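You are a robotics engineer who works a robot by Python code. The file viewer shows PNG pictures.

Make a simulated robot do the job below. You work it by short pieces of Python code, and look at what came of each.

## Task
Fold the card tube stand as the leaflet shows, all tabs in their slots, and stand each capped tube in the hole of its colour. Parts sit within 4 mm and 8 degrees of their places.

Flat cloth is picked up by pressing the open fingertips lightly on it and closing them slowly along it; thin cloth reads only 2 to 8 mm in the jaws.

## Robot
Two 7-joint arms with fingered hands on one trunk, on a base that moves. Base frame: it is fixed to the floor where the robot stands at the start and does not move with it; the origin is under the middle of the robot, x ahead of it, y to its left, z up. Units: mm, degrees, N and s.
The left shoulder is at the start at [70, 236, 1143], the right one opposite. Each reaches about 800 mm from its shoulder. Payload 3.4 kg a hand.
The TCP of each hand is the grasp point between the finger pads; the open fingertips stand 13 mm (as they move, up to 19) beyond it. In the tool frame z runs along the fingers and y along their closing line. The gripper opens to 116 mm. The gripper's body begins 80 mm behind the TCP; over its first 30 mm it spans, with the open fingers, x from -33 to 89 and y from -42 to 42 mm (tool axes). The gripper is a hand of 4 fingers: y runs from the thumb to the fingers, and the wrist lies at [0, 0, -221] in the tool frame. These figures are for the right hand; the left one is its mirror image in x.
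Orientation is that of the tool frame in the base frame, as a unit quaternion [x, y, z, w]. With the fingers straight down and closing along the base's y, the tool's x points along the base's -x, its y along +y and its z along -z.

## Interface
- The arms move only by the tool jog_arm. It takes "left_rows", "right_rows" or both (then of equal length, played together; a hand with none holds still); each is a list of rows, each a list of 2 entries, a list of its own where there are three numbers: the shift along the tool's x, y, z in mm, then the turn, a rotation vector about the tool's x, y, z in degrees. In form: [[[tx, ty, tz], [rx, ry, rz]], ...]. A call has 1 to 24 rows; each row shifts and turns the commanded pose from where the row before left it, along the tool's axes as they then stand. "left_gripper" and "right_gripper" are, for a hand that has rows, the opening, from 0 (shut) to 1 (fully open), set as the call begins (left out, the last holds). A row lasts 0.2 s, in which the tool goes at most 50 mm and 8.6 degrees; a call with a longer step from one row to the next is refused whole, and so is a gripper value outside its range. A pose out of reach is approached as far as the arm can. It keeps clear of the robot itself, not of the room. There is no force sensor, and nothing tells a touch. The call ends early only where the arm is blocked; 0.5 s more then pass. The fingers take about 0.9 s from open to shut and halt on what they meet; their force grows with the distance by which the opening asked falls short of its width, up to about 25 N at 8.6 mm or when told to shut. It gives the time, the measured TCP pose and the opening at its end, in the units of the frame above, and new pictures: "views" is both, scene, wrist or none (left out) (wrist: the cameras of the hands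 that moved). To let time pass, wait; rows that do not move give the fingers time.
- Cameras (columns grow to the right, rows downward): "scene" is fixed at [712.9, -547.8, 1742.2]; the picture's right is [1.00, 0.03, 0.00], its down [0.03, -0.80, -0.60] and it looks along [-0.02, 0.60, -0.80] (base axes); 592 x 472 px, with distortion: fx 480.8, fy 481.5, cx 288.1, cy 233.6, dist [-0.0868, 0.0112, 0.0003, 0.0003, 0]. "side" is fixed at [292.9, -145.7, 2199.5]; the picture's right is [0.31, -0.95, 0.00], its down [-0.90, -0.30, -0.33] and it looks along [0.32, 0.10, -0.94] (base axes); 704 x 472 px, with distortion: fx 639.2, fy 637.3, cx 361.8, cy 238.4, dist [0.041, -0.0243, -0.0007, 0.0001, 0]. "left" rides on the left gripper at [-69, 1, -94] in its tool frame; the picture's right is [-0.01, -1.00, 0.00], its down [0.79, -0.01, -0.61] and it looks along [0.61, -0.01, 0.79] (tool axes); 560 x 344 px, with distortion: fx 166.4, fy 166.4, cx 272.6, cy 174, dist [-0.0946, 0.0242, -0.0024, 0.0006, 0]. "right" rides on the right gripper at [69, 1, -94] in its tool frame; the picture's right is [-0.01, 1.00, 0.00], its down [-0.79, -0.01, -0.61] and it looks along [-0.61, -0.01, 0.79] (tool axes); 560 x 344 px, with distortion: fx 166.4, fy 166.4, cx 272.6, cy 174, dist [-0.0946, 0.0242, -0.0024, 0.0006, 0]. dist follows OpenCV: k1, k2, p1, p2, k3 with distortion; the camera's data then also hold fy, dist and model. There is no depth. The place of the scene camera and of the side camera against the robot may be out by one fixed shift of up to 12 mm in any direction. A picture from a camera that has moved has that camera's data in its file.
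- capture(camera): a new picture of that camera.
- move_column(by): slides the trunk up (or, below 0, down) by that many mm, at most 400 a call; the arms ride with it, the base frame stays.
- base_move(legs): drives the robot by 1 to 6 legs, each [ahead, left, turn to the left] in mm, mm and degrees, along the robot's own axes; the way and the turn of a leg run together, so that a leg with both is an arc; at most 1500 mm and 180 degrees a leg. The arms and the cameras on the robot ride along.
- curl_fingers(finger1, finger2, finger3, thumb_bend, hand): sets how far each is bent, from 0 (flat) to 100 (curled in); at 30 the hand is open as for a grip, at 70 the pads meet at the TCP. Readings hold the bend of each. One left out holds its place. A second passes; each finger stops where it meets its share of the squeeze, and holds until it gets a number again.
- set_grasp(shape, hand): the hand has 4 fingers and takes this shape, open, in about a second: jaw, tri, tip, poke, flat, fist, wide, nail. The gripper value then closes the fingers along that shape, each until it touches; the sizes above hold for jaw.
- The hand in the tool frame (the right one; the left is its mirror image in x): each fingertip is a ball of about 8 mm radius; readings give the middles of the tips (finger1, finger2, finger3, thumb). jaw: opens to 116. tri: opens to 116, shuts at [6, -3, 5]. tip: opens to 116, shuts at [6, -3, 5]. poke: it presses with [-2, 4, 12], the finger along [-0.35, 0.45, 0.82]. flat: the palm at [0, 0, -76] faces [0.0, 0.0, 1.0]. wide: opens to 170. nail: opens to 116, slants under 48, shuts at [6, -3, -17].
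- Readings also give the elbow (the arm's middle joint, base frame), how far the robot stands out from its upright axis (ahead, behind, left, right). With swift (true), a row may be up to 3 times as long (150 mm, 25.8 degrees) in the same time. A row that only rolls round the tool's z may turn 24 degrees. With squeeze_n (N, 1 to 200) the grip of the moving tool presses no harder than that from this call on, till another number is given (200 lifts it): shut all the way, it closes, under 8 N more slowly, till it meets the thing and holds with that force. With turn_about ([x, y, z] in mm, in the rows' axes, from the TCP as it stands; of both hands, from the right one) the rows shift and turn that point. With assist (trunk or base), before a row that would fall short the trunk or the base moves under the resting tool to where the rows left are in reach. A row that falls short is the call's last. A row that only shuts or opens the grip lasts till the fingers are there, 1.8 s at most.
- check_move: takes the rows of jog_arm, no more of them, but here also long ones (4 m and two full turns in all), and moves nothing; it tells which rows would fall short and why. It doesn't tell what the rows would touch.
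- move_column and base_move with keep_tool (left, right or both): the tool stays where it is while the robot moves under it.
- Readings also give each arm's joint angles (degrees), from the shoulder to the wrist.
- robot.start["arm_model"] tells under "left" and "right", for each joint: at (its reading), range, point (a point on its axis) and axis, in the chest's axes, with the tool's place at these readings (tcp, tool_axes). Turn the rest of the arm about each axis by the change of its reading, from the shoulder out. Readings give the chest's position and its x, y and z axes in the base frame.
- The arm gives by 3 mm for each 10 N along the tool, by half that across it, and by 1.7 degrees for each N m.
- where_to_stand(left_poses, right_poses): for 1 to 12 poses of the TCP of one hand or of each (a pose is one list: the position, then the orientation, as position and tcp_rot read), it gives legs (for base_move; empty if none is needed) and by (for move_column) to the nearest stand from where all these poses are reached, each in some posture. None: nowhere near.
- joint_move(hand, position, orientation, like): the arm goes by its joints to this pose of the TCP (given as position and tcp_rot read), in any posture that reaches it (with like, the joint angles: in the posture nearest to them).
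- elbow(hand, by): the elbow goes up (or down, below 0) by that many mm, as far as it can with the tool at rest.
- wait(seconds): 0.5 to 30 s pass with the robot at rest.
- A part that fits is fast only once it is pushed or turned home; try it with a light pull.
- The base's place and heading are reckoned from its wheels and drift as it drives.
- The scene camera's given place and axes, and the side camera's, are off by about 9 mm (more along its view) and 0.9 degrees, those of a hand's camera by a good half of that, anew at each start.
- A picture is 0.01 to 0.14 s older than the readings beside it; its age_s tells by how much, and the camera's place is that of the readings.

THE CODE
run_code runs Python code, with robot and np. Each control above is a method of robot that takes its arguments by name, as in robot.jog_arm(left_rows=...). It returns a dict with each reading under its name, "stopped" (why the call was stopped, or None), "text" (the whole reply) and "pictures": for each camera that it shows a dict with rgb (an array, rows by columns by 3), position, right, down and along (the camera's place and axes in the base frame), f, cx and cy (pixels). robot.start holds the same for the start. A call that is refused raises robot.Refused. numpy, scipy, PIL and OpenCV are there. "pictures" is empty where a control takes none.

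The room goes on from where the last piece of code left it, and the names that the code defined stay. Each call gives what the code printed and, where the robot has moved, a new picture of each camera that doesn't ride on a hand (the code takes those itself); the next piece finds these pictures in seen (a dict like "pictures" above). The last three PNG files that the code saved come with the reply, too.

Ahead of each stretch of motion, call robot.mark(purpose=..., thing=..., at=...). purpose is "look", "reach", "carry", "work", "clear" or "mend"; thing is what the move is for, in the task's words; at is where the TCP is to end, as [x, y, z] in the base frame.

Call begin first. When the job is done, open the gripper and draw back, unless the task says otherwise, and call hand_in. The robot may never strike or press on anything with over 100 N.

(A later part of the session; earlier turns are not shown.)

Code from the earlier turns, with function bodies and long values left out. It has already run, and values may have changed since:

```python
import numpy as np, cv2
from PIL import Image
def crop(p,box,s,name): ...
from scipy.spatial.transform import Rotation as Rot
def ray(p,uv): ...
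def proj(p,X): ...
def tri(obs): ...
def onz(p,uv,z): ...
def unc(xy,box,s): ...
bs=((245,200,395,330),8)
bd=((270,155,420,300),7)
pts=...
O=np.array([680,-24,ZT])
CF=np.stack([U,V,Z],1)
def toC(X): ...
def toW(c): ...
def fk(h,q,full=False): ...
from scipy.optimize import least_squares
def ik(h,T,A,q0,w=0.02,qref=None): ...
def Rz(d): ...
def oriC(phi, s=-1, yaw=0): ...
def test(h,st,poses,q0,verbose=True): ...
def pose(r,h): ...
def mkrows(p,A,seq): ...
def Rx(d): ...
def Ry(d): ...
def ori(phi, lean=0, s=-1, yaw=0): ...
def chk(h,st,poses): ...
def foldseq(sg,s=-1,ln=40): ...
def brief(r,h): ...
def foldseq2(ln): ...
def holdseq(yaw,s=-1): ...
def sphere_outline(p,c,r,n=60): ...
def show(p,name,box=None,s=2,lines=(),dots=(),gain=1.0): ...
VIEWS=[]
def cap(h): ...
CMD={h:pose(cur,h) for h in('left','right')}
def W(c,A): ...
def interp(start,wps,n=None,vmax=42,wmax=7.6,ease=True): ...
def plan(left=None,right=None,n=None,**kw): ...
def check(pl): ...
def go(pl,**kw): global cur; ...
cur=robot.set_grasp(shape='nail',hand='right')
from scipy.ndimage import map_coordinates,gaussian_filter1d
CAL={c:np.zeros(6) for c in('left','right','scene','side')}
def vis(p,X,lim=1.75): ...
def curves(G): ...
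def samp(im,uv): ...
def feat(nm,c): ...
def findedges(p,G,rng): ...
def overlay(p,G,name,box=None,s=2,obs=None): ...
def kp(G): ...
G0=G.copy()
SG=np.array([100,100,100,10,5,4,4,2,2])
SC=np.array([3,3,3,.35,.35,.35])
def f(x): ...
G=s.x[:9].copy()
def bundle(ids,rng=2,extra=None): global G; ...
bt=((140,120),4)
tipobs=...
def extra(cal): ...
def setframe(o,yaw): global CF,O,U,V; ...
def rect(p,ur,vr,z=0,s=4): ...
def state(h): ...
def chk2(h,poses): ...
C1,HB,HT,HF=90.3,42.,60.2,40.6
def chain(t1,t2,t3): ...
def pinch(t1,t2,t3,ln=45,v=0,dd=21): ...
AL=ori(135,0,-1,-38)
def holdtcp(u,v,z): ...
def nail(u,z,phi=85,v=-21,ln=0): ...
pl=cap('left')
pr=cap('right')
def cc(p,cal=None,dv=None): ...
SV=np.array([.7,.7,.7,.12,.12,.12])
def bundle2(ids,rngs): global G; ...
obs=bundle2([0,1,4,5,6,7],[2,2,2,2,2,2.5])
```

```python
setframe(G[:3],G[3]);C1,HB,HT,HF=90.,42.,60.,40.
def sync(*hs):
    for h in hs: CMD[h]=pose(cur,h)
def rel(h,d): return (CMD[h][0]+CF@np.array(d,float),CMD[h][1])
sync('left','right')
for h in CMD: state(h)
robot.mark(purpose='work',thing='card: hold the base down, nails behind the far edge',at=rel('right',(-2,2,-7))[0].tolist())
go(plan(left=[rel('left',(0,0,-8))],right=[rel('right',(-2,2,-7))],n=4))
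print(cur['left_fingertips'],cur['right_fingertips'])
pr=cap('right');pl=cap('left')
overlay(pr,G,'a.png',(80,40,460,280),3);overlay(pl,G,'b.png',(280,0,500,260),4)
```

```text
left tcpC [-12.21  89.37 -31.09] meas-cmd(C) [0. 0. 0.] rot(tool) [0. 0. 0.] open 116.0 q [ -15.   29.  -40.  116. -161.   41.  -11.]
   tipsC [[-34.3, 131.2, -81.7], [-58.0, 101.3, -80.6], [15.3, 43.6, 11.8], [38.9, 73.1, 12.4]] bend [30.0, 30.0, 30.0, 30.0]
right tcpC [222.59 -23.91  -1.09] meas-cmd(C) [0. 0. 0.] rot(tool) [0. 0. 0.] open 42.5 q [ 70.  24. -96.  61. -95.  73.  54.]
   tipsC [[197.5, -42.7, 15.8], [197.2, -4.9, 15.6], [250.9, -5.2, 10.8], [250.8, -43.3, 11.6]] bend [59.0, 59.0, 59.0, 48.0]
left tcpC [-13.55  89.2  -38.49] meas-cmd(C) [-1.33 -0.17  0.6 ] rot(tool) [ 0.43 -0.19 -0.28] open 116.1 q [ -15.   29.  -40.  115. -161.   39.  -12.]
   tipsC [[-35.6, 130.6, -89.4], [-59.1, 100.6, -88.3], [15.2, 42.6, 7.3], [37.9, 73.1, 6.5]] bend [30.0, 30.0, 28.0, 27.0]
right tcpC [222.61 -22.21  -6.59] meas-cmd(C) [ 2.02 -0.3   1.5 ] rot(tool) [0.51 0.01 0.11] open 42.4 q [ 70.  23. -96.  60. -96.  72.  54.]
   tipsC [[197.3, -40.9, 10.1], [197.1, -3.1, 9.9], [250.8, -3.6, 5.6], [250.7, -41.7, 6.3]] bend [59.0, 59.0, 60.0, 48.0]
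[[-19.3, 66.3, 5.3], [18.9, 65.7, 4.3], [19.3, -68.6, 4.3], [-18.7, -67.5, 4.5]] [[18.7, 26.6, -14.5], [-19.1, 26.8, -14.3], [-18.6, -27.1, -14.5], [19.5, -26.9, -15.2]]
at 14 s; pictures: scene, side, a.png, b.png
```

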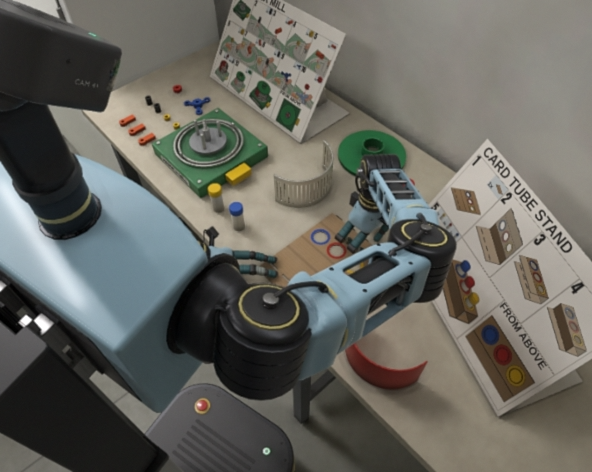

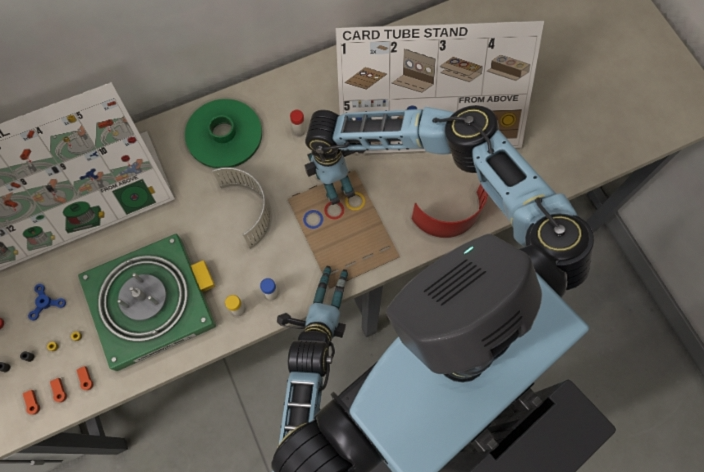

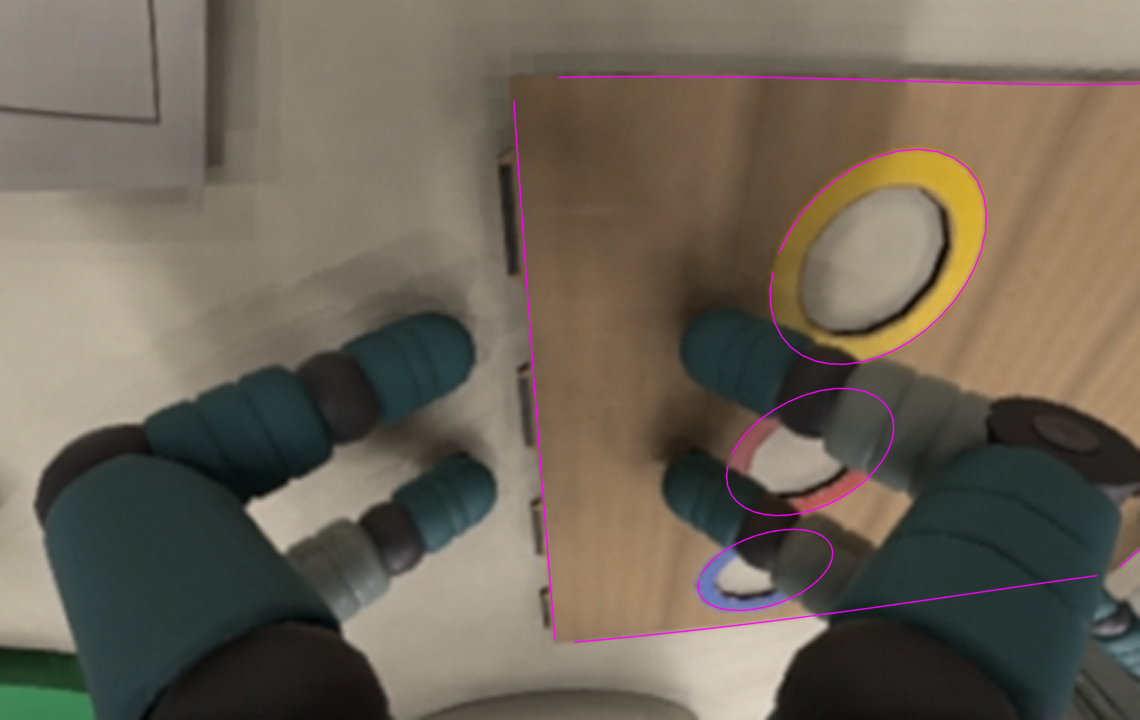

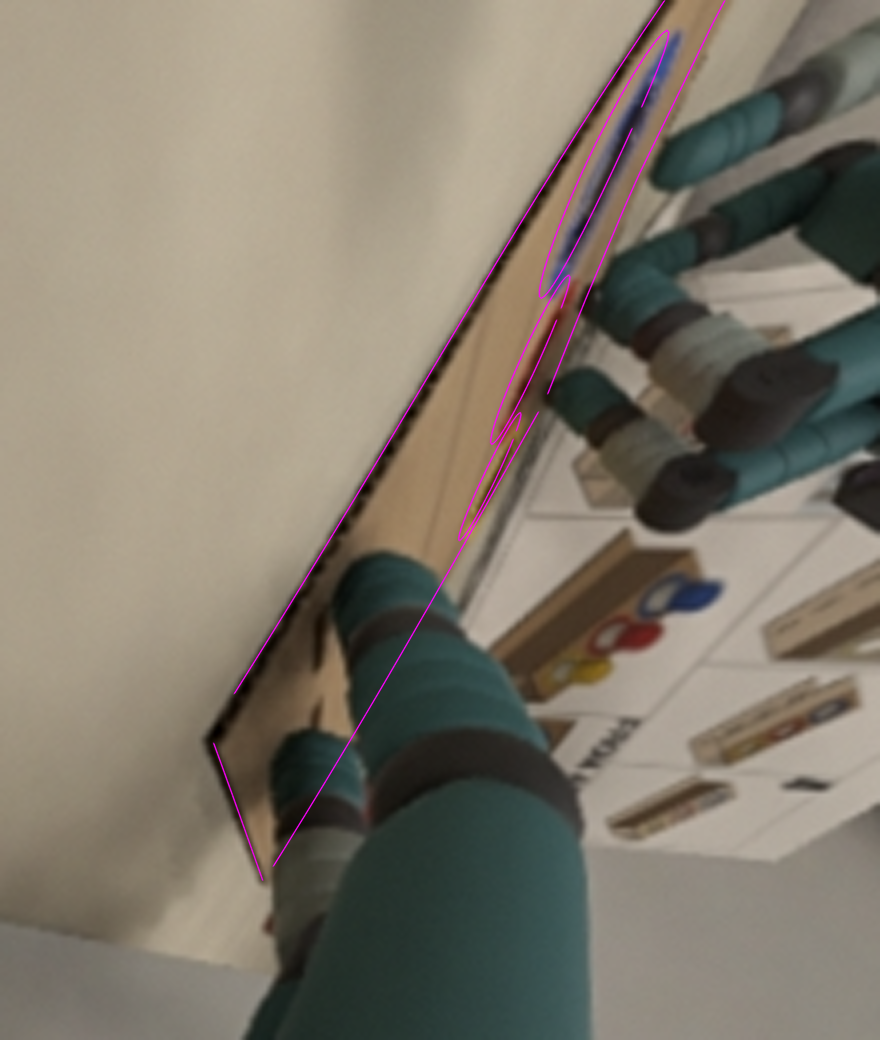

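```python
robot.mark(purpose='work',thing='card: nails under the far edge',at=rel('right',(-13,0,0))[0].tolist())
go(plan(right=[rel('right',(-13,0,0.3))],n=5));state('left')
print(cur['right_fingertips'])
pr=cap('right');pl=cap('left')
overlay(pr,G,'a.png',(160,50,380,270),5);overlay(pl,G,'b.png',(380,0,500,140),7)
```

```text
right tcpC [211.03 -20.92  -3.69] meas-cmd(C) [3.44 0.99 4.1 ] rot(tool) [ 0.83 -0.12 -0.05] open 44.5 q [ 70.  25. -96.  65. -97.  72.  57.]
   tipsC [[185.7, -39.7, 12.8], [185.3, -1.9, 12.7], [240.3, -1.9, 8.4], [239.6, -39.8, 7.2]] bend [59.0, 59.0, 58.0, 48.0]
left tcpC [-13.39  88.01 -37.49] meas-cmd(C) [-1.18 -1.36  1.6 ] rot(tool) [ 0.62 -0.1  -0.06] open 116.0 q [ -15.   29.  -40.  115. -161.   39.  -12.]
   tipsC [[-35.1, 129.5, -88.5], [-58.7, 99.5, -87.5], [14.0, 43.1, 6.6], [37.4, 72.9, 6.1]] bend [30.0, 30.0, 30.0, 27.0]
[[18.7, 26.6, -14.5], [-19.1, 26.8, -14.3], [-18.9, -28.3, -14.3], [19.0, -27.6, -13.1]]
at 16 s; pictures: scene, side, a.png, b.png
```

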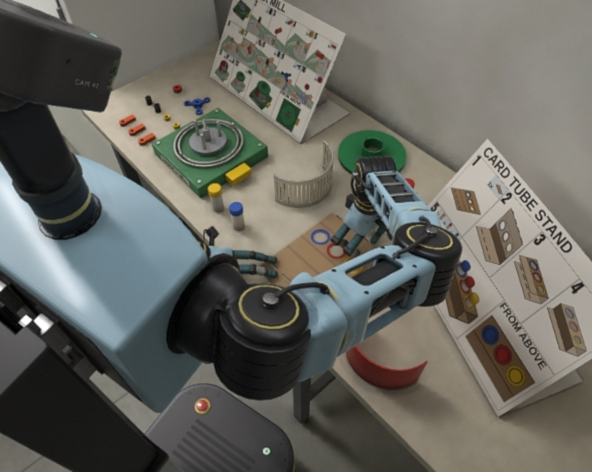

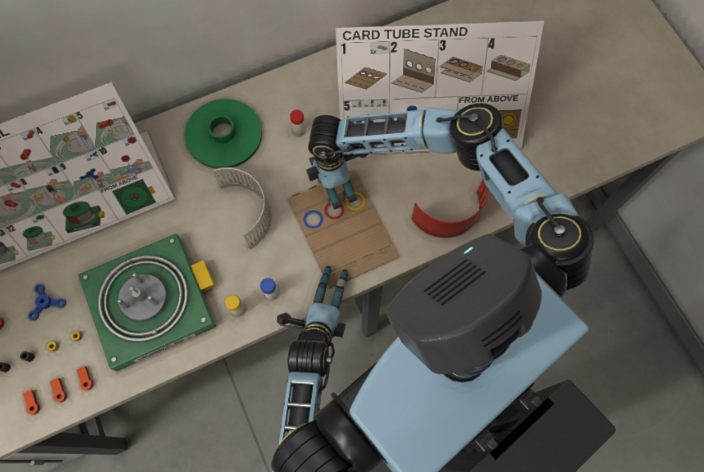

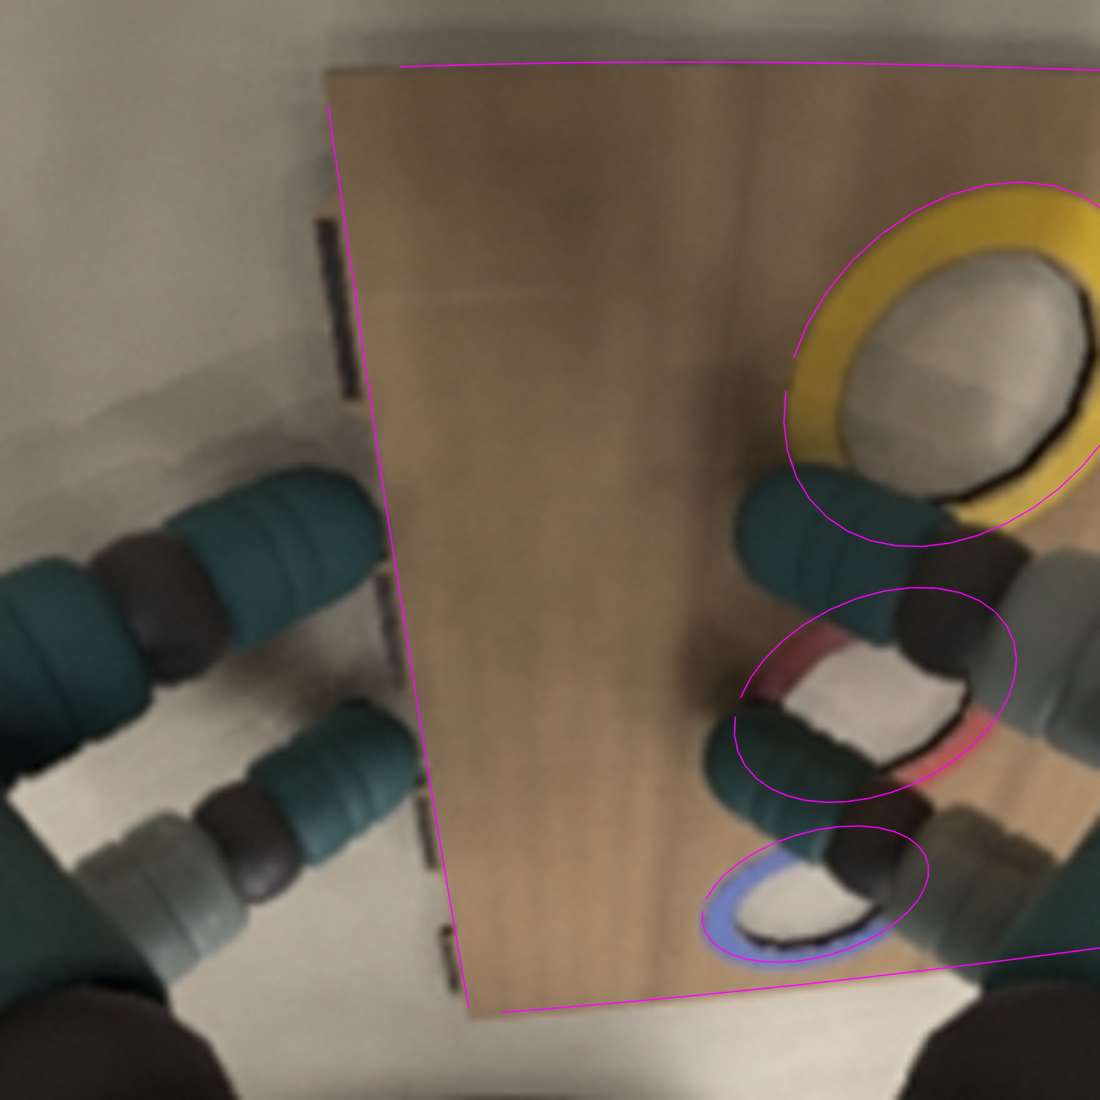

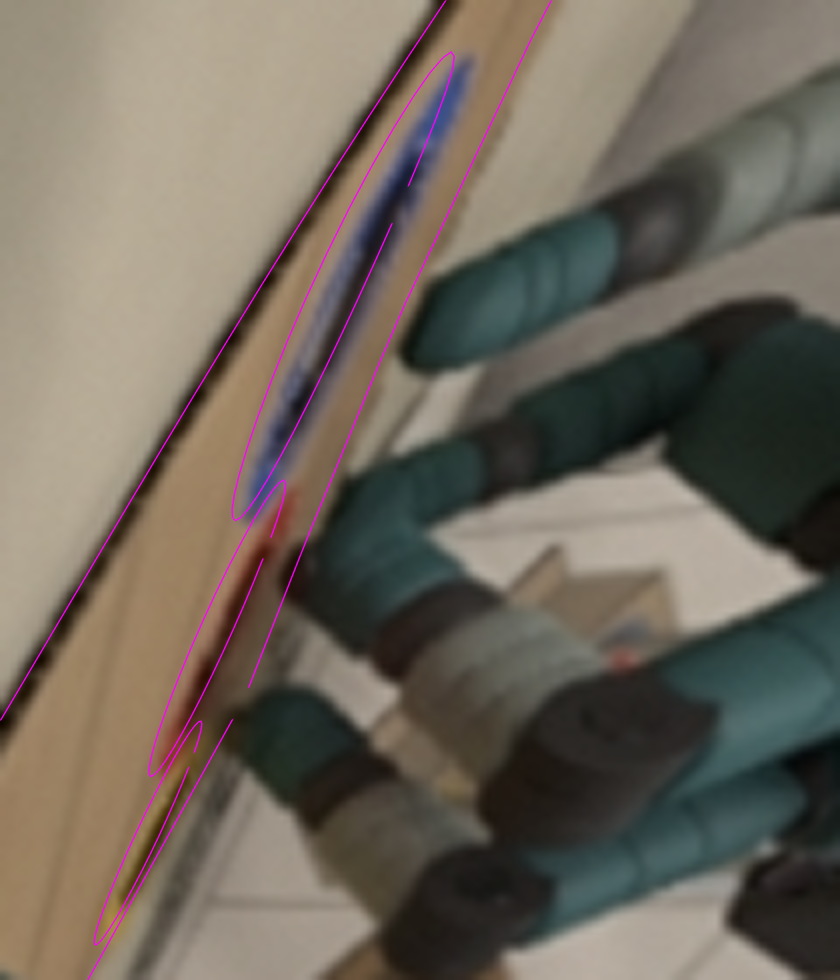

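```python
def fitview(p,rng=3):
    for rg in(rng,2):
        ix,uv,nn=findedges(p,G,rg);X=np.vstack([c[1] for c in curves(G)])
        def f(dv):
            e=((proj(cc(p,None,dv),X[ix])-uv)*nn).sum(1)/.6
            return np.r_[e/np.sqrt(np.sqrt(1+e**2)),dv/SV/2]
        p['dv']=least_squares(f,p.get('dv',np.zeros(6))).x
    R=np.stack([p['right'],p['down'],p['along']],1);return (R@p['dv'][:3])@CF,p['dv'][3:]
for i in(7,8,10): print(i,fitview(VIEWS[i]),toC(VIEWS[i]['tcp'][0]))
ims=[show(VIEWS[i],None,(180,130,280,230),6,gain=2.0) for i in(7,8,10)]
Image.fromarray(np.hstack(ims)).save('a.png')
ims=[show(VIEWS[i],None,(405,25,475,115),8,gain=2.0) for i in(6,9,11)]
Image.fromarray(np.hstack(ims)).save('b.png')
show(VIEWS[4],'c.png',(425,10,535,125),9,gain=1.8);
```

```text
7 (array([ 0.76, -0.6 , -0.7 ]), array([-0.  ,  0.04, -0.05])) [222.59 -23.91  -1.09]
8 (array([-0.6 ,  0.33, -0.2 ]), array([ 0.  , -0.04,  0.05])) [222.61 -22.21  -6.59]
10 (array([-0.01, -0.16, -1.33]), array([-0.  ,  0.02,  0.04])) [211.03 -20.92  -3.69]
at 16 s; pictures: a.png, b.png, c.png
```

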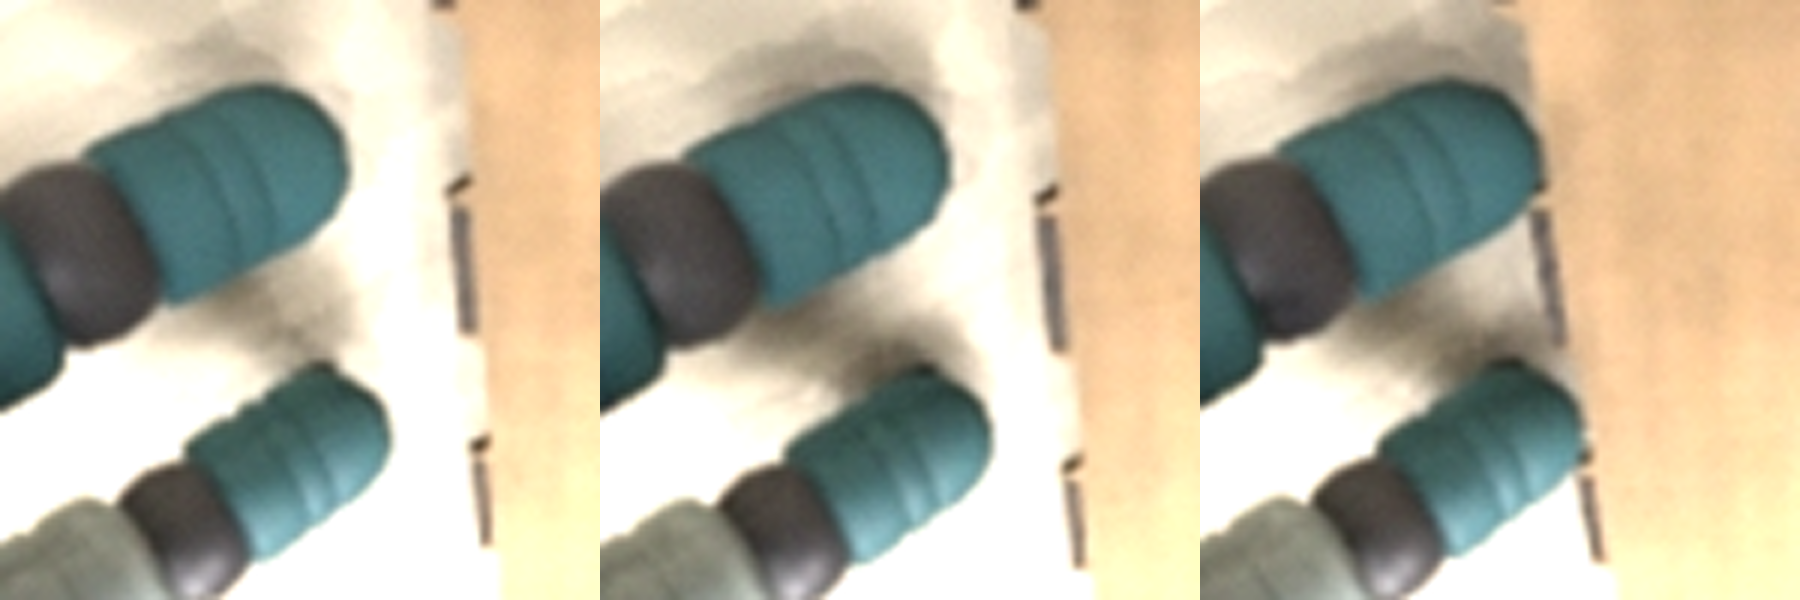

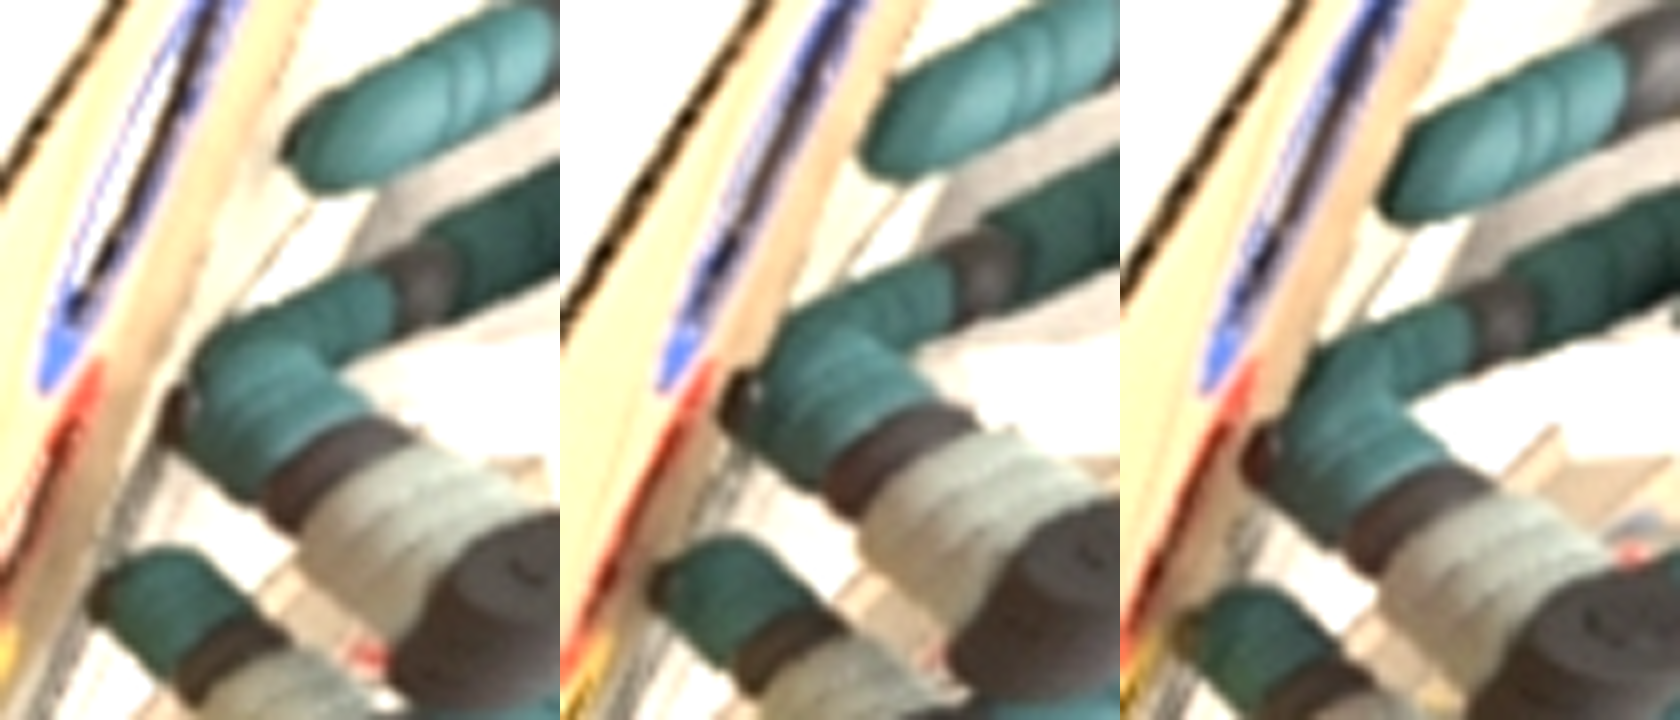

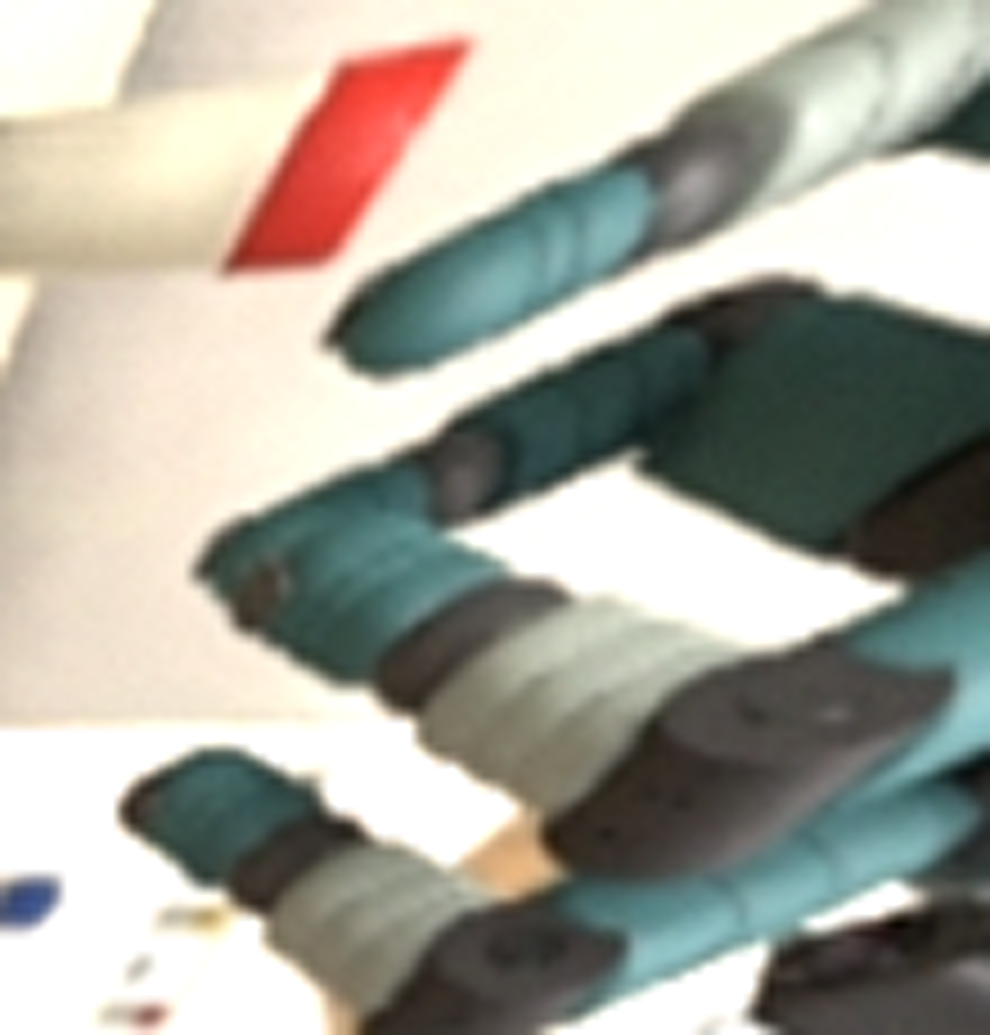

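```python
t,A=CMD['right'];print(toC(t+A@np.array([0,-27,-14.8])))
robot.mark(purpose='work',thing='card: nails under the far edge',at=toW(nail(233.5,5.4,68,-22)[0]).tolist())
go(plan(right=[W(*nail(234.4,5.9,85,-22)),W(*nail(234,5.7,79,-22)),W(*nail(233.6,5.5,73,-22)),W(*nail(233.2,5.4,68,-22))],wmax=4,vmax=3));state('left')
print(cur['right_fingertips'])
pr=cap('right');pl=cap('left')
overlay(pr,G,'a.png',(160,50,380,270),5);overlay(pl,G,'b.png',(380,0,500,140),7)
```

```text
[235.84 -21.82   4.46]
right tcpC [206.67 -21.38   1.21] meas-cmd(C) [ 4.04  0.62 -0.58] rot(tool) [ 0.58 -0.03  0.32] open 43.3 q [ 68.  11. -92.  34. -84.  86.  37.]
   tipsC [[187.1, -39.9, 24.4], [187.0, -2.1, 24.3], [237.3, -2.5, 4.9], [237.4, -40.9, 5.5]] bend [59.0, 59.0, 59.0, 48.0]
left tcpC [-13.24  87.88 -37.29] meas-cmd(C) [-1.03 -1.49  1.8 ] rot(tool) [ 0.62 -0.1  -0.06] open 116.1 q [ -15.   29.  -40.  115. -161.   39.  -12.]
   tipsC [[-34.9, 129.4, -88.3], [-58.6, 99.4, -87.3], [14.6, 42.6, 6.8], [37.5, 72.8, 6.3]] bend [30.0, 30.0, 30.0, 30.0]
[[18.7, 26.6, -14.5], [-19.1, 26.8, -14.3], [-19.0, -27.1, -14.6], [19.4, -27.2, -15.2]]
at 17 s; pictures: scene, side, a.png, b.png
```

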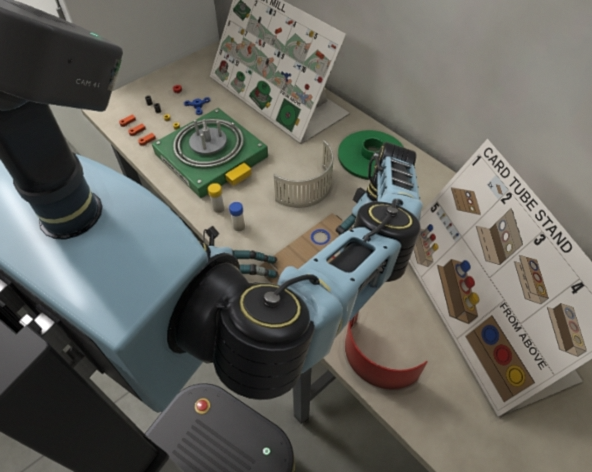

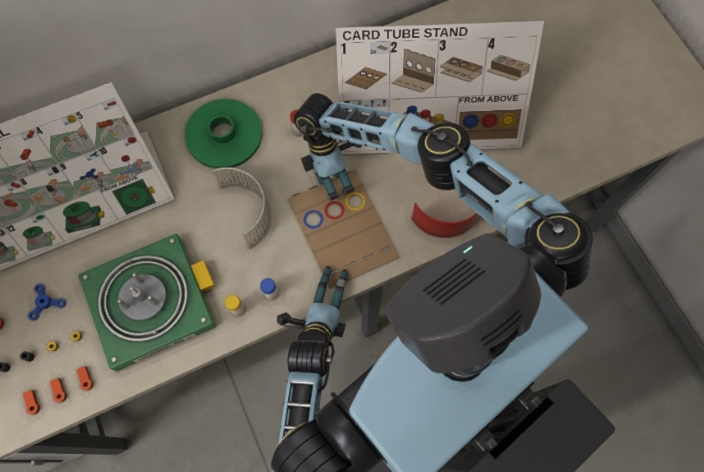

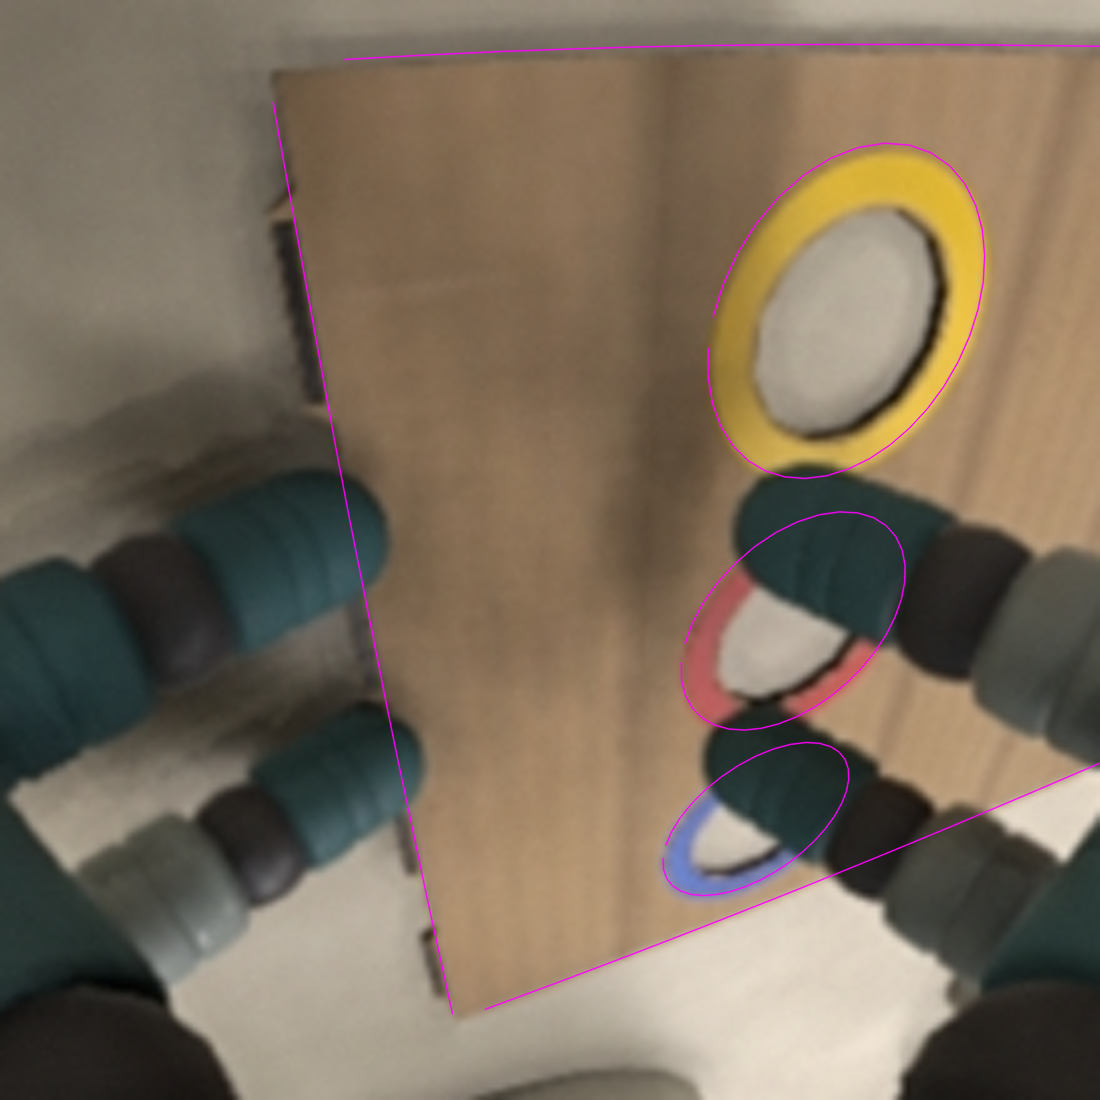

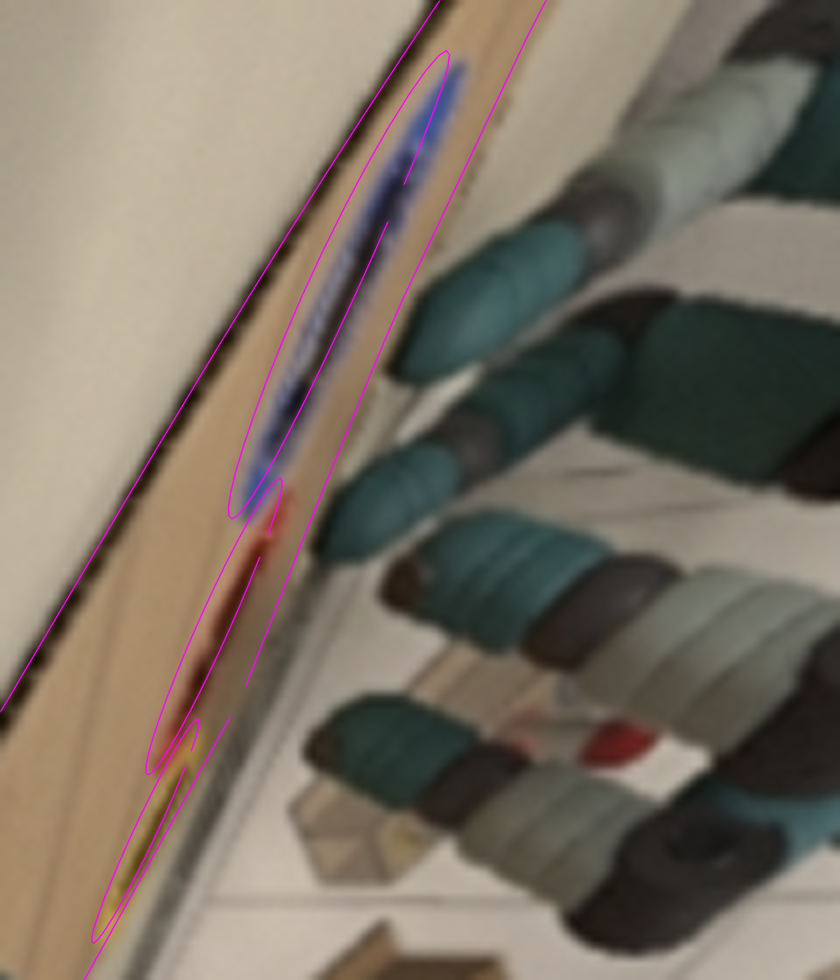

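```python
robot.mark(purpose='work',thing='card: lift the far edge',at=toW(nail(230.5,15,68,-22)[0]).tolist())
go({'right':[W(*nail(u,z,68,-22)) for u,z in((232.2,5.4),(231.2,5.4),(231,5.6),(230.8,7),(230.6,9),(230.3,12),(230,15))]});state('left')
print(cur['right_fingertips'])
pr=cap('right');pl=cap('left')
overlay(pr,G,'a.png',(160,50,380,270),5);overlay(pl,G,'b.png',(330,0,500,200),5)
```

```text
right tcpC [202.48 -22.25  11.21] meas-cmd(C) [ 3.05 -0.25 -0.18] rot(tool) [ 0.29 -0.14  0.3 ] open 38.2 q [ 69.  14. -91.  39. -84.  87.  40.]
   tipsC [[188.4, -42.1, 34.5], [188.4, -3.0, 35.1], [233.2, -3.4, 14.8], [233.3, -41.8, 15.3]] bend [64.0, 64.0, 59.0, 48.0]
left tcpC [-14.51  88.85 -38.09] meas-cmd(C) [-2.3  -0.52  1.  ] rot(tool) [ 0.8  -0.06  0.02] open 115.7 q [ -15.   29.  -40.  115. -161.   39.  -12.]
   tipsC [[-36.0, 130.3, -89.3], [-59.7, 100.4, -88.3], [13.1, 43.7, 6.1], [35.6, 71.5, 6.2]] bend [30.0, 30.0, 30.0, 30.0]
[[19.9, 21.6, -16.5], [-19.2, 22.0, -17.0], [-19.0, -27.1, -14.6], [19.4, -27.2, -15.2]]
at 19 s; pictures: scene, side, a.png, b.png
```

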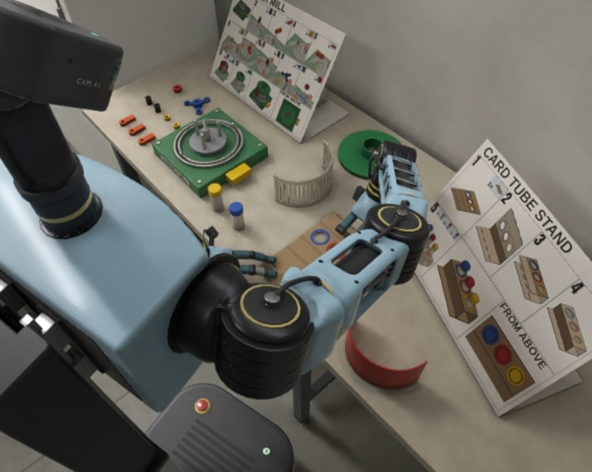

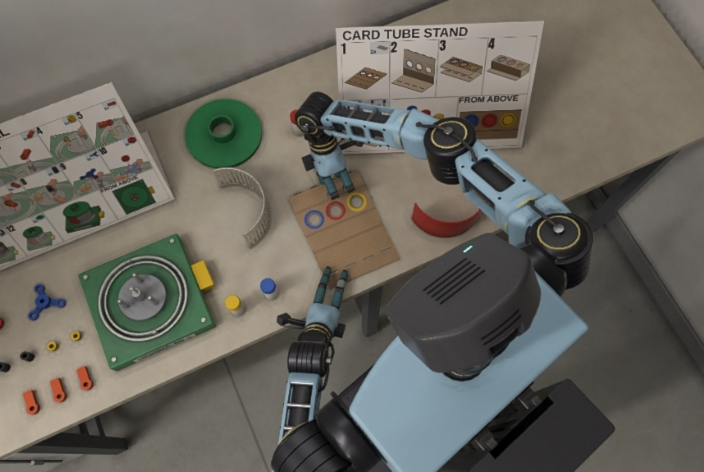

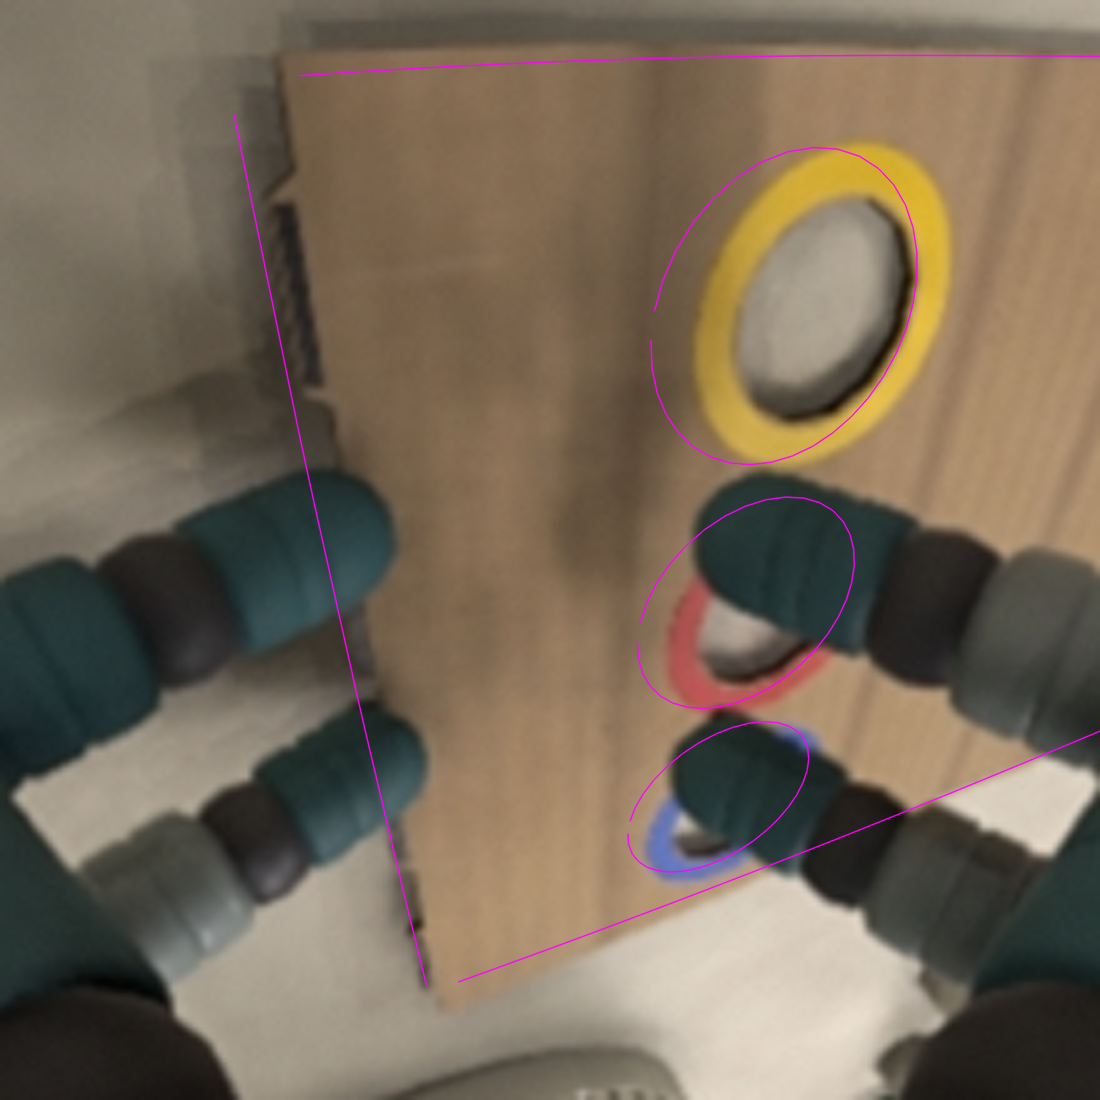

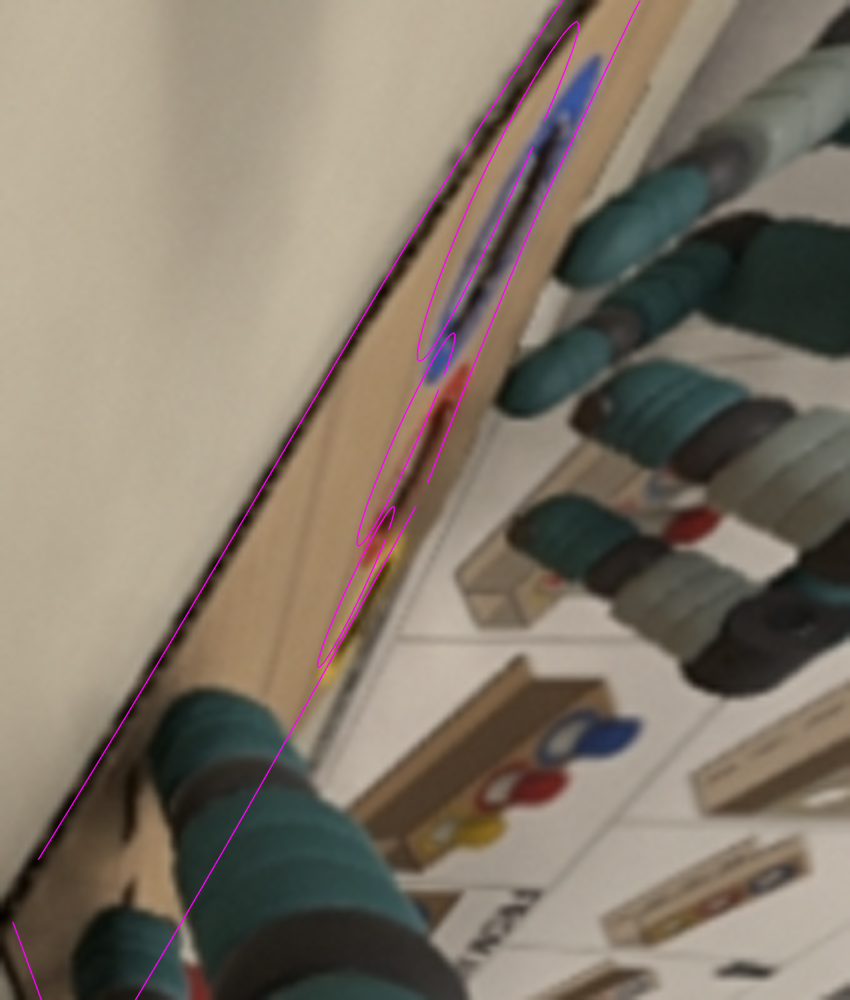

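```python
# tie the fixed cameras to the arms' frame using the flat card
for i,cam,b,col in((2,'side',bd,1),(3,'scene',bs,0)):
    p=VIEWS[i];k=kp(G);R=np.stack([p['right'],p['down'],p['along']],1)
    def tocal(x):
        Rw=Rz(x[2]);pos=Rw@(p['position']-O)+O+[x[0],x[1],x[3]]+R@x[4:7];R2=Rw@R@Rot.from_rotvec(np.radians(x[7:10])).as_matrix()
        return np.r_[R.T@(pos-p['position']),np.degrees(Rot.from_matrix(R.T@R2).as_rotvec())]
    SX=np.array([20,20,3,8,6,6,10,.55,.55,.55])
    f=lambda x:np.r_[np.ravel([(proj(cc(p,{cam:tocal(x)}),k[n])[0]-unc(pts[n][col],*b))/.4 for n in k]),x/SX]
    x=least_squares(f,np.zeros(10)).x;CAL[cam]=tocal(x)
    ix,uv,nn=findedges(p,G,2);X=np.vstack([c[1] for c in curves(G)])
    def f(x):
        e=((proj(cc(p,{cam:tocal(x)}),X[ix])-uv)*nn).sum(1)/.5
        return np.r_[e/np.sqrt(np.sqrt(1+e**2)),x/SX]
    s=least_squares(f,x);CAL[cam]=tocal(s.x);print(cam,s.x,np.sqrt(np.mean(s.fun**2)))
TH=2.5
def panels(S):
    # S: du,dv,dyaw,t1,t2,t3,(base tilt) -> origin (mid-plane), along, inner normal, side dir, length ; world axes
    R=CF@Rz(S[2]);o=toW([S[0],S[1],-TH/2]);a=np.radians((S[6] if len(S)>6 else 0)+np.r_[0,np.cumsum(S[3:6])]);out=[]
    for ak,L in zip(a,(C1,HB,HT,HF)):
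        d=R@np.array([np.cos(ak),0,np.sin(ak)]);n=R@np.array([-np.sin(ak),0,np.cos(ak)]);out.append((o,d,n,R[:,1],L));o=o+d*L
    return out
def curves2(S,sides):
    out=[];t=np.linspace(0,2*np.pi,36,endpoint=False)
    for k,(o,d,n,v,L) in enumerate(panels(S)):
        o=o+n*sides[k]*TH/2;s=np.linspace(3,L-3,int(L/4))
        for sg in(1,-1): out.append(('e',k,o+np.outer(s,d)+sg*85*v,np.tile(sg*v,(len(s),1)),np.tile(d,(len(s),1))))
        if k==0:
            vv=np.linspace(-80,80,30);out.append(('e',k,o+np.outer(vv,v),np.tile(-d,(30,1)),np.tile(v,(30,1))))
        if k==3:
            vv=np.array([-82,-79,-48,-45,-41,-38,-5,-2,2,5,38,41,45,48,79,82.]);out.append(('e',k,o+d*L+np.outer(vv,v),np.tile(d,(16,1)),np.tile(v,(16,1))))
        if k==2:
            nn=np.outer(np.cos(t),d)+np.outer(np.sin(t),v);tt=np.outer(-np.sin(t),d)+np.outer(np.cos(t),v)
            for j,nm in((1,'blue'),(0,'red'),(-1,'yel')): out.append((nm,k,o+30*d+52*j*v+22.6*nn,nn,tt))
    return out
def sidesof(S,q): return [1 if (q['position']-o)@n>0 else -1 for o,d,n,v,L in panels(S)]
def hidden(S,q,X,k):
    h=np.zeros(len(X),bool);c=q['position']
    for j,(o,d,n,v,L) in enumerate(panels(S)):
        if j==k: continue
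        t=((o-c)@n)/((X-c)@n+1e-9);Y=c+(X-c)*t[:,None]-o
        h|=(t>0)&(t<.995)&(Y@d>-1)&(Y@d<L+1)&(abs(Y@v)<86)
    return h
def findedges2(p,S,rng):
    q=cc(p);sd=sidesof(S,q);im=p['rgb'].astype(float);H,Wd=im.shape[:2];obs=[];i0=0;d=np.arange(-rng,rng+.01,.25)
    for nm,k,X,n,t in curves2(S,sd):
        uv=proj(q,X);tn=proj(q,X+t*.5)-uv;tn/=np.linalg.norm(tn,axis=1)[:,None]+1e-9
        nn=np.stack([tn[:,1],-tn[:,0]],1);nn*=np.sign(((proj(q,X+n*.5)-uv)*nn).sum(1))[:,None]
        ok=vis(q,X)&(uv[:,0]>4)&(uv[:,0]<Wd-5)&(uv[:,1]>3)&(uv[:,1]<H-4)&~hidden(S,q,X,k)
        for i in np.where(ok)[0]:
            c=np.mean([samp(im,uv[i]+np.outer(d,nn[i])+kk*tn[i]) for kk in(-.7,0,.7)],0)
            f=feat(nm,c);g=-gaussian_filter1d(f,2.5,order=1,mode='nearest')*4;j=np.argmax(g)
            if 1<j<len(d)-2 and g[j]>4:
                ci,co=c[max(j-6,0)],c[min(j+6,len(d)-1)]
                if (co[0]-co[1]<-4 or ci[0]-ci[1]<-4 and nm!='blue'): continue
                obs.append((i0+i,uv[i]+d[j]*nn[i],nn[i]))
        i0+=len(X)
    return (np.array([o[0] for o in obs],int),np.array([o[1] for o in obs]).reshape(-1,2),np.array([o[2] for o in obs]).reshape(-1,2),sd)
def fitS(ps,S0,rngs=(6,4,2.5,2),sig=(5,5,3,15,15,15,1)):
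    S=np.array(S0,float);S0=S.copy();hv=[p for p in ps if p['cam'] in('left','right')]
    for p in hv: p['dv']=np.zeros(6)
    for rg in rngs:
        ob=[findedges2(p,S,rg if p['f']<300 else max(2,rg/2)) for p in ps]
        def f(x):
            res=[];dv={p['id']:x[7+6*k:13+6*k] for k,p in enumerate(hv)}
            for p,(ix,uv,nn,sd) in zip(ps,ob):
                if len(ix)==0: continue
                X=np.vstack([c[2] for c in curves2(x[:7],sd)])
                e=((proj(cc(p,None,dv.get(p['id'])),X[ix])-uv)*nn).sum(1)/(.6 if rg<3 else rg/4)
                res+=list(np.sign(e)*np.sqrt(2*np.log1p(e*e/2)))
            return np.r_[res,(x[:7]-S0)/sig,np.ravel([d/SV for d in dv.values()])]
        s=least_squares(f,np.r_[S,np.ravel([p['dv'] for p in hv])]);S=s.x[:7].copy()
        for k,p in enumerate(hv): p['dv']=s.x[7+6*k:13+6*k].copy()
    print('S',S,'sd',np.sqrt(np.diag(np.linalg.inv(s.jac.T@s.jac)))[:7],'rms %.2f'%np.sqrt(np.mean(s.fun**2)),[len(o[0]) for o in ob])
    for p,o in zip(ps,ob): p['obs']=o
    for p in hv: print('  ',p['cam'],'true-reading (C)',(np.stack([p['right'],p['down'],p['along']],1)@p['dv'][:3])@CF)
    print('   hinges/tip (C)',[toC(o+d*L).round(1).tolist() for o,d,n,v,L in panels(S)])
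    return S
def over2(p,S,name,box=None,s=2,gain=1.,dots=True):
    q=cc(p);L=[proj(q,X[vis(q,X)]) for nm,k,X,n,t in curves2(S,sidesof(S,q)) if vis(q,X).sum()>1]
    return show(p,name,box,s,L,[p['obs'][1]] if dots and 'obs' in p and len(p['obs'][0]) else [],gain=gain)
sd_=cap('side')
S=fitS([pr,pl,sd_],[-2,0,0,4,0,0,0])
over2(pr,S,'a.png',(160,40,560,280),3);over2(pl,S,'b.png',(300,0,500,240),4);over2(sd_,S,'c.png',(270,155,420,300),5);
```

```text
side [12.71 -5.08 -2.52 -0.21  0.79 -0.85  1.18 -0.3   0.38 -0.  ] 0.40674771759820805
scene [ 7.95 -1.69 -2.46  0.28  0.71  0.05 -0.64 -0.05 -0.55  0.58] 0.5256684356806933
S [-2.73  0.43 -0.84  1.13  2.87 -2.13  0.18] sd [0.16 0.2  0.07 0.35 0.36 0.42 0.14] rms 0.52 [202, 198, 243]
   right true-reading (C) [-0.08 -0.96 -0.54]
   left true-reading (C) [ 0.85  0.36 -0.71]
   hinges/tip (C) [[87.3, -0.9, -1.0], [129.2, -1.5, -0.0], [189.1, -2.4, 4.4], [229.1, -3.0, 5.8]]
at 19 s; pictures: a.png, b.png, c.png
```

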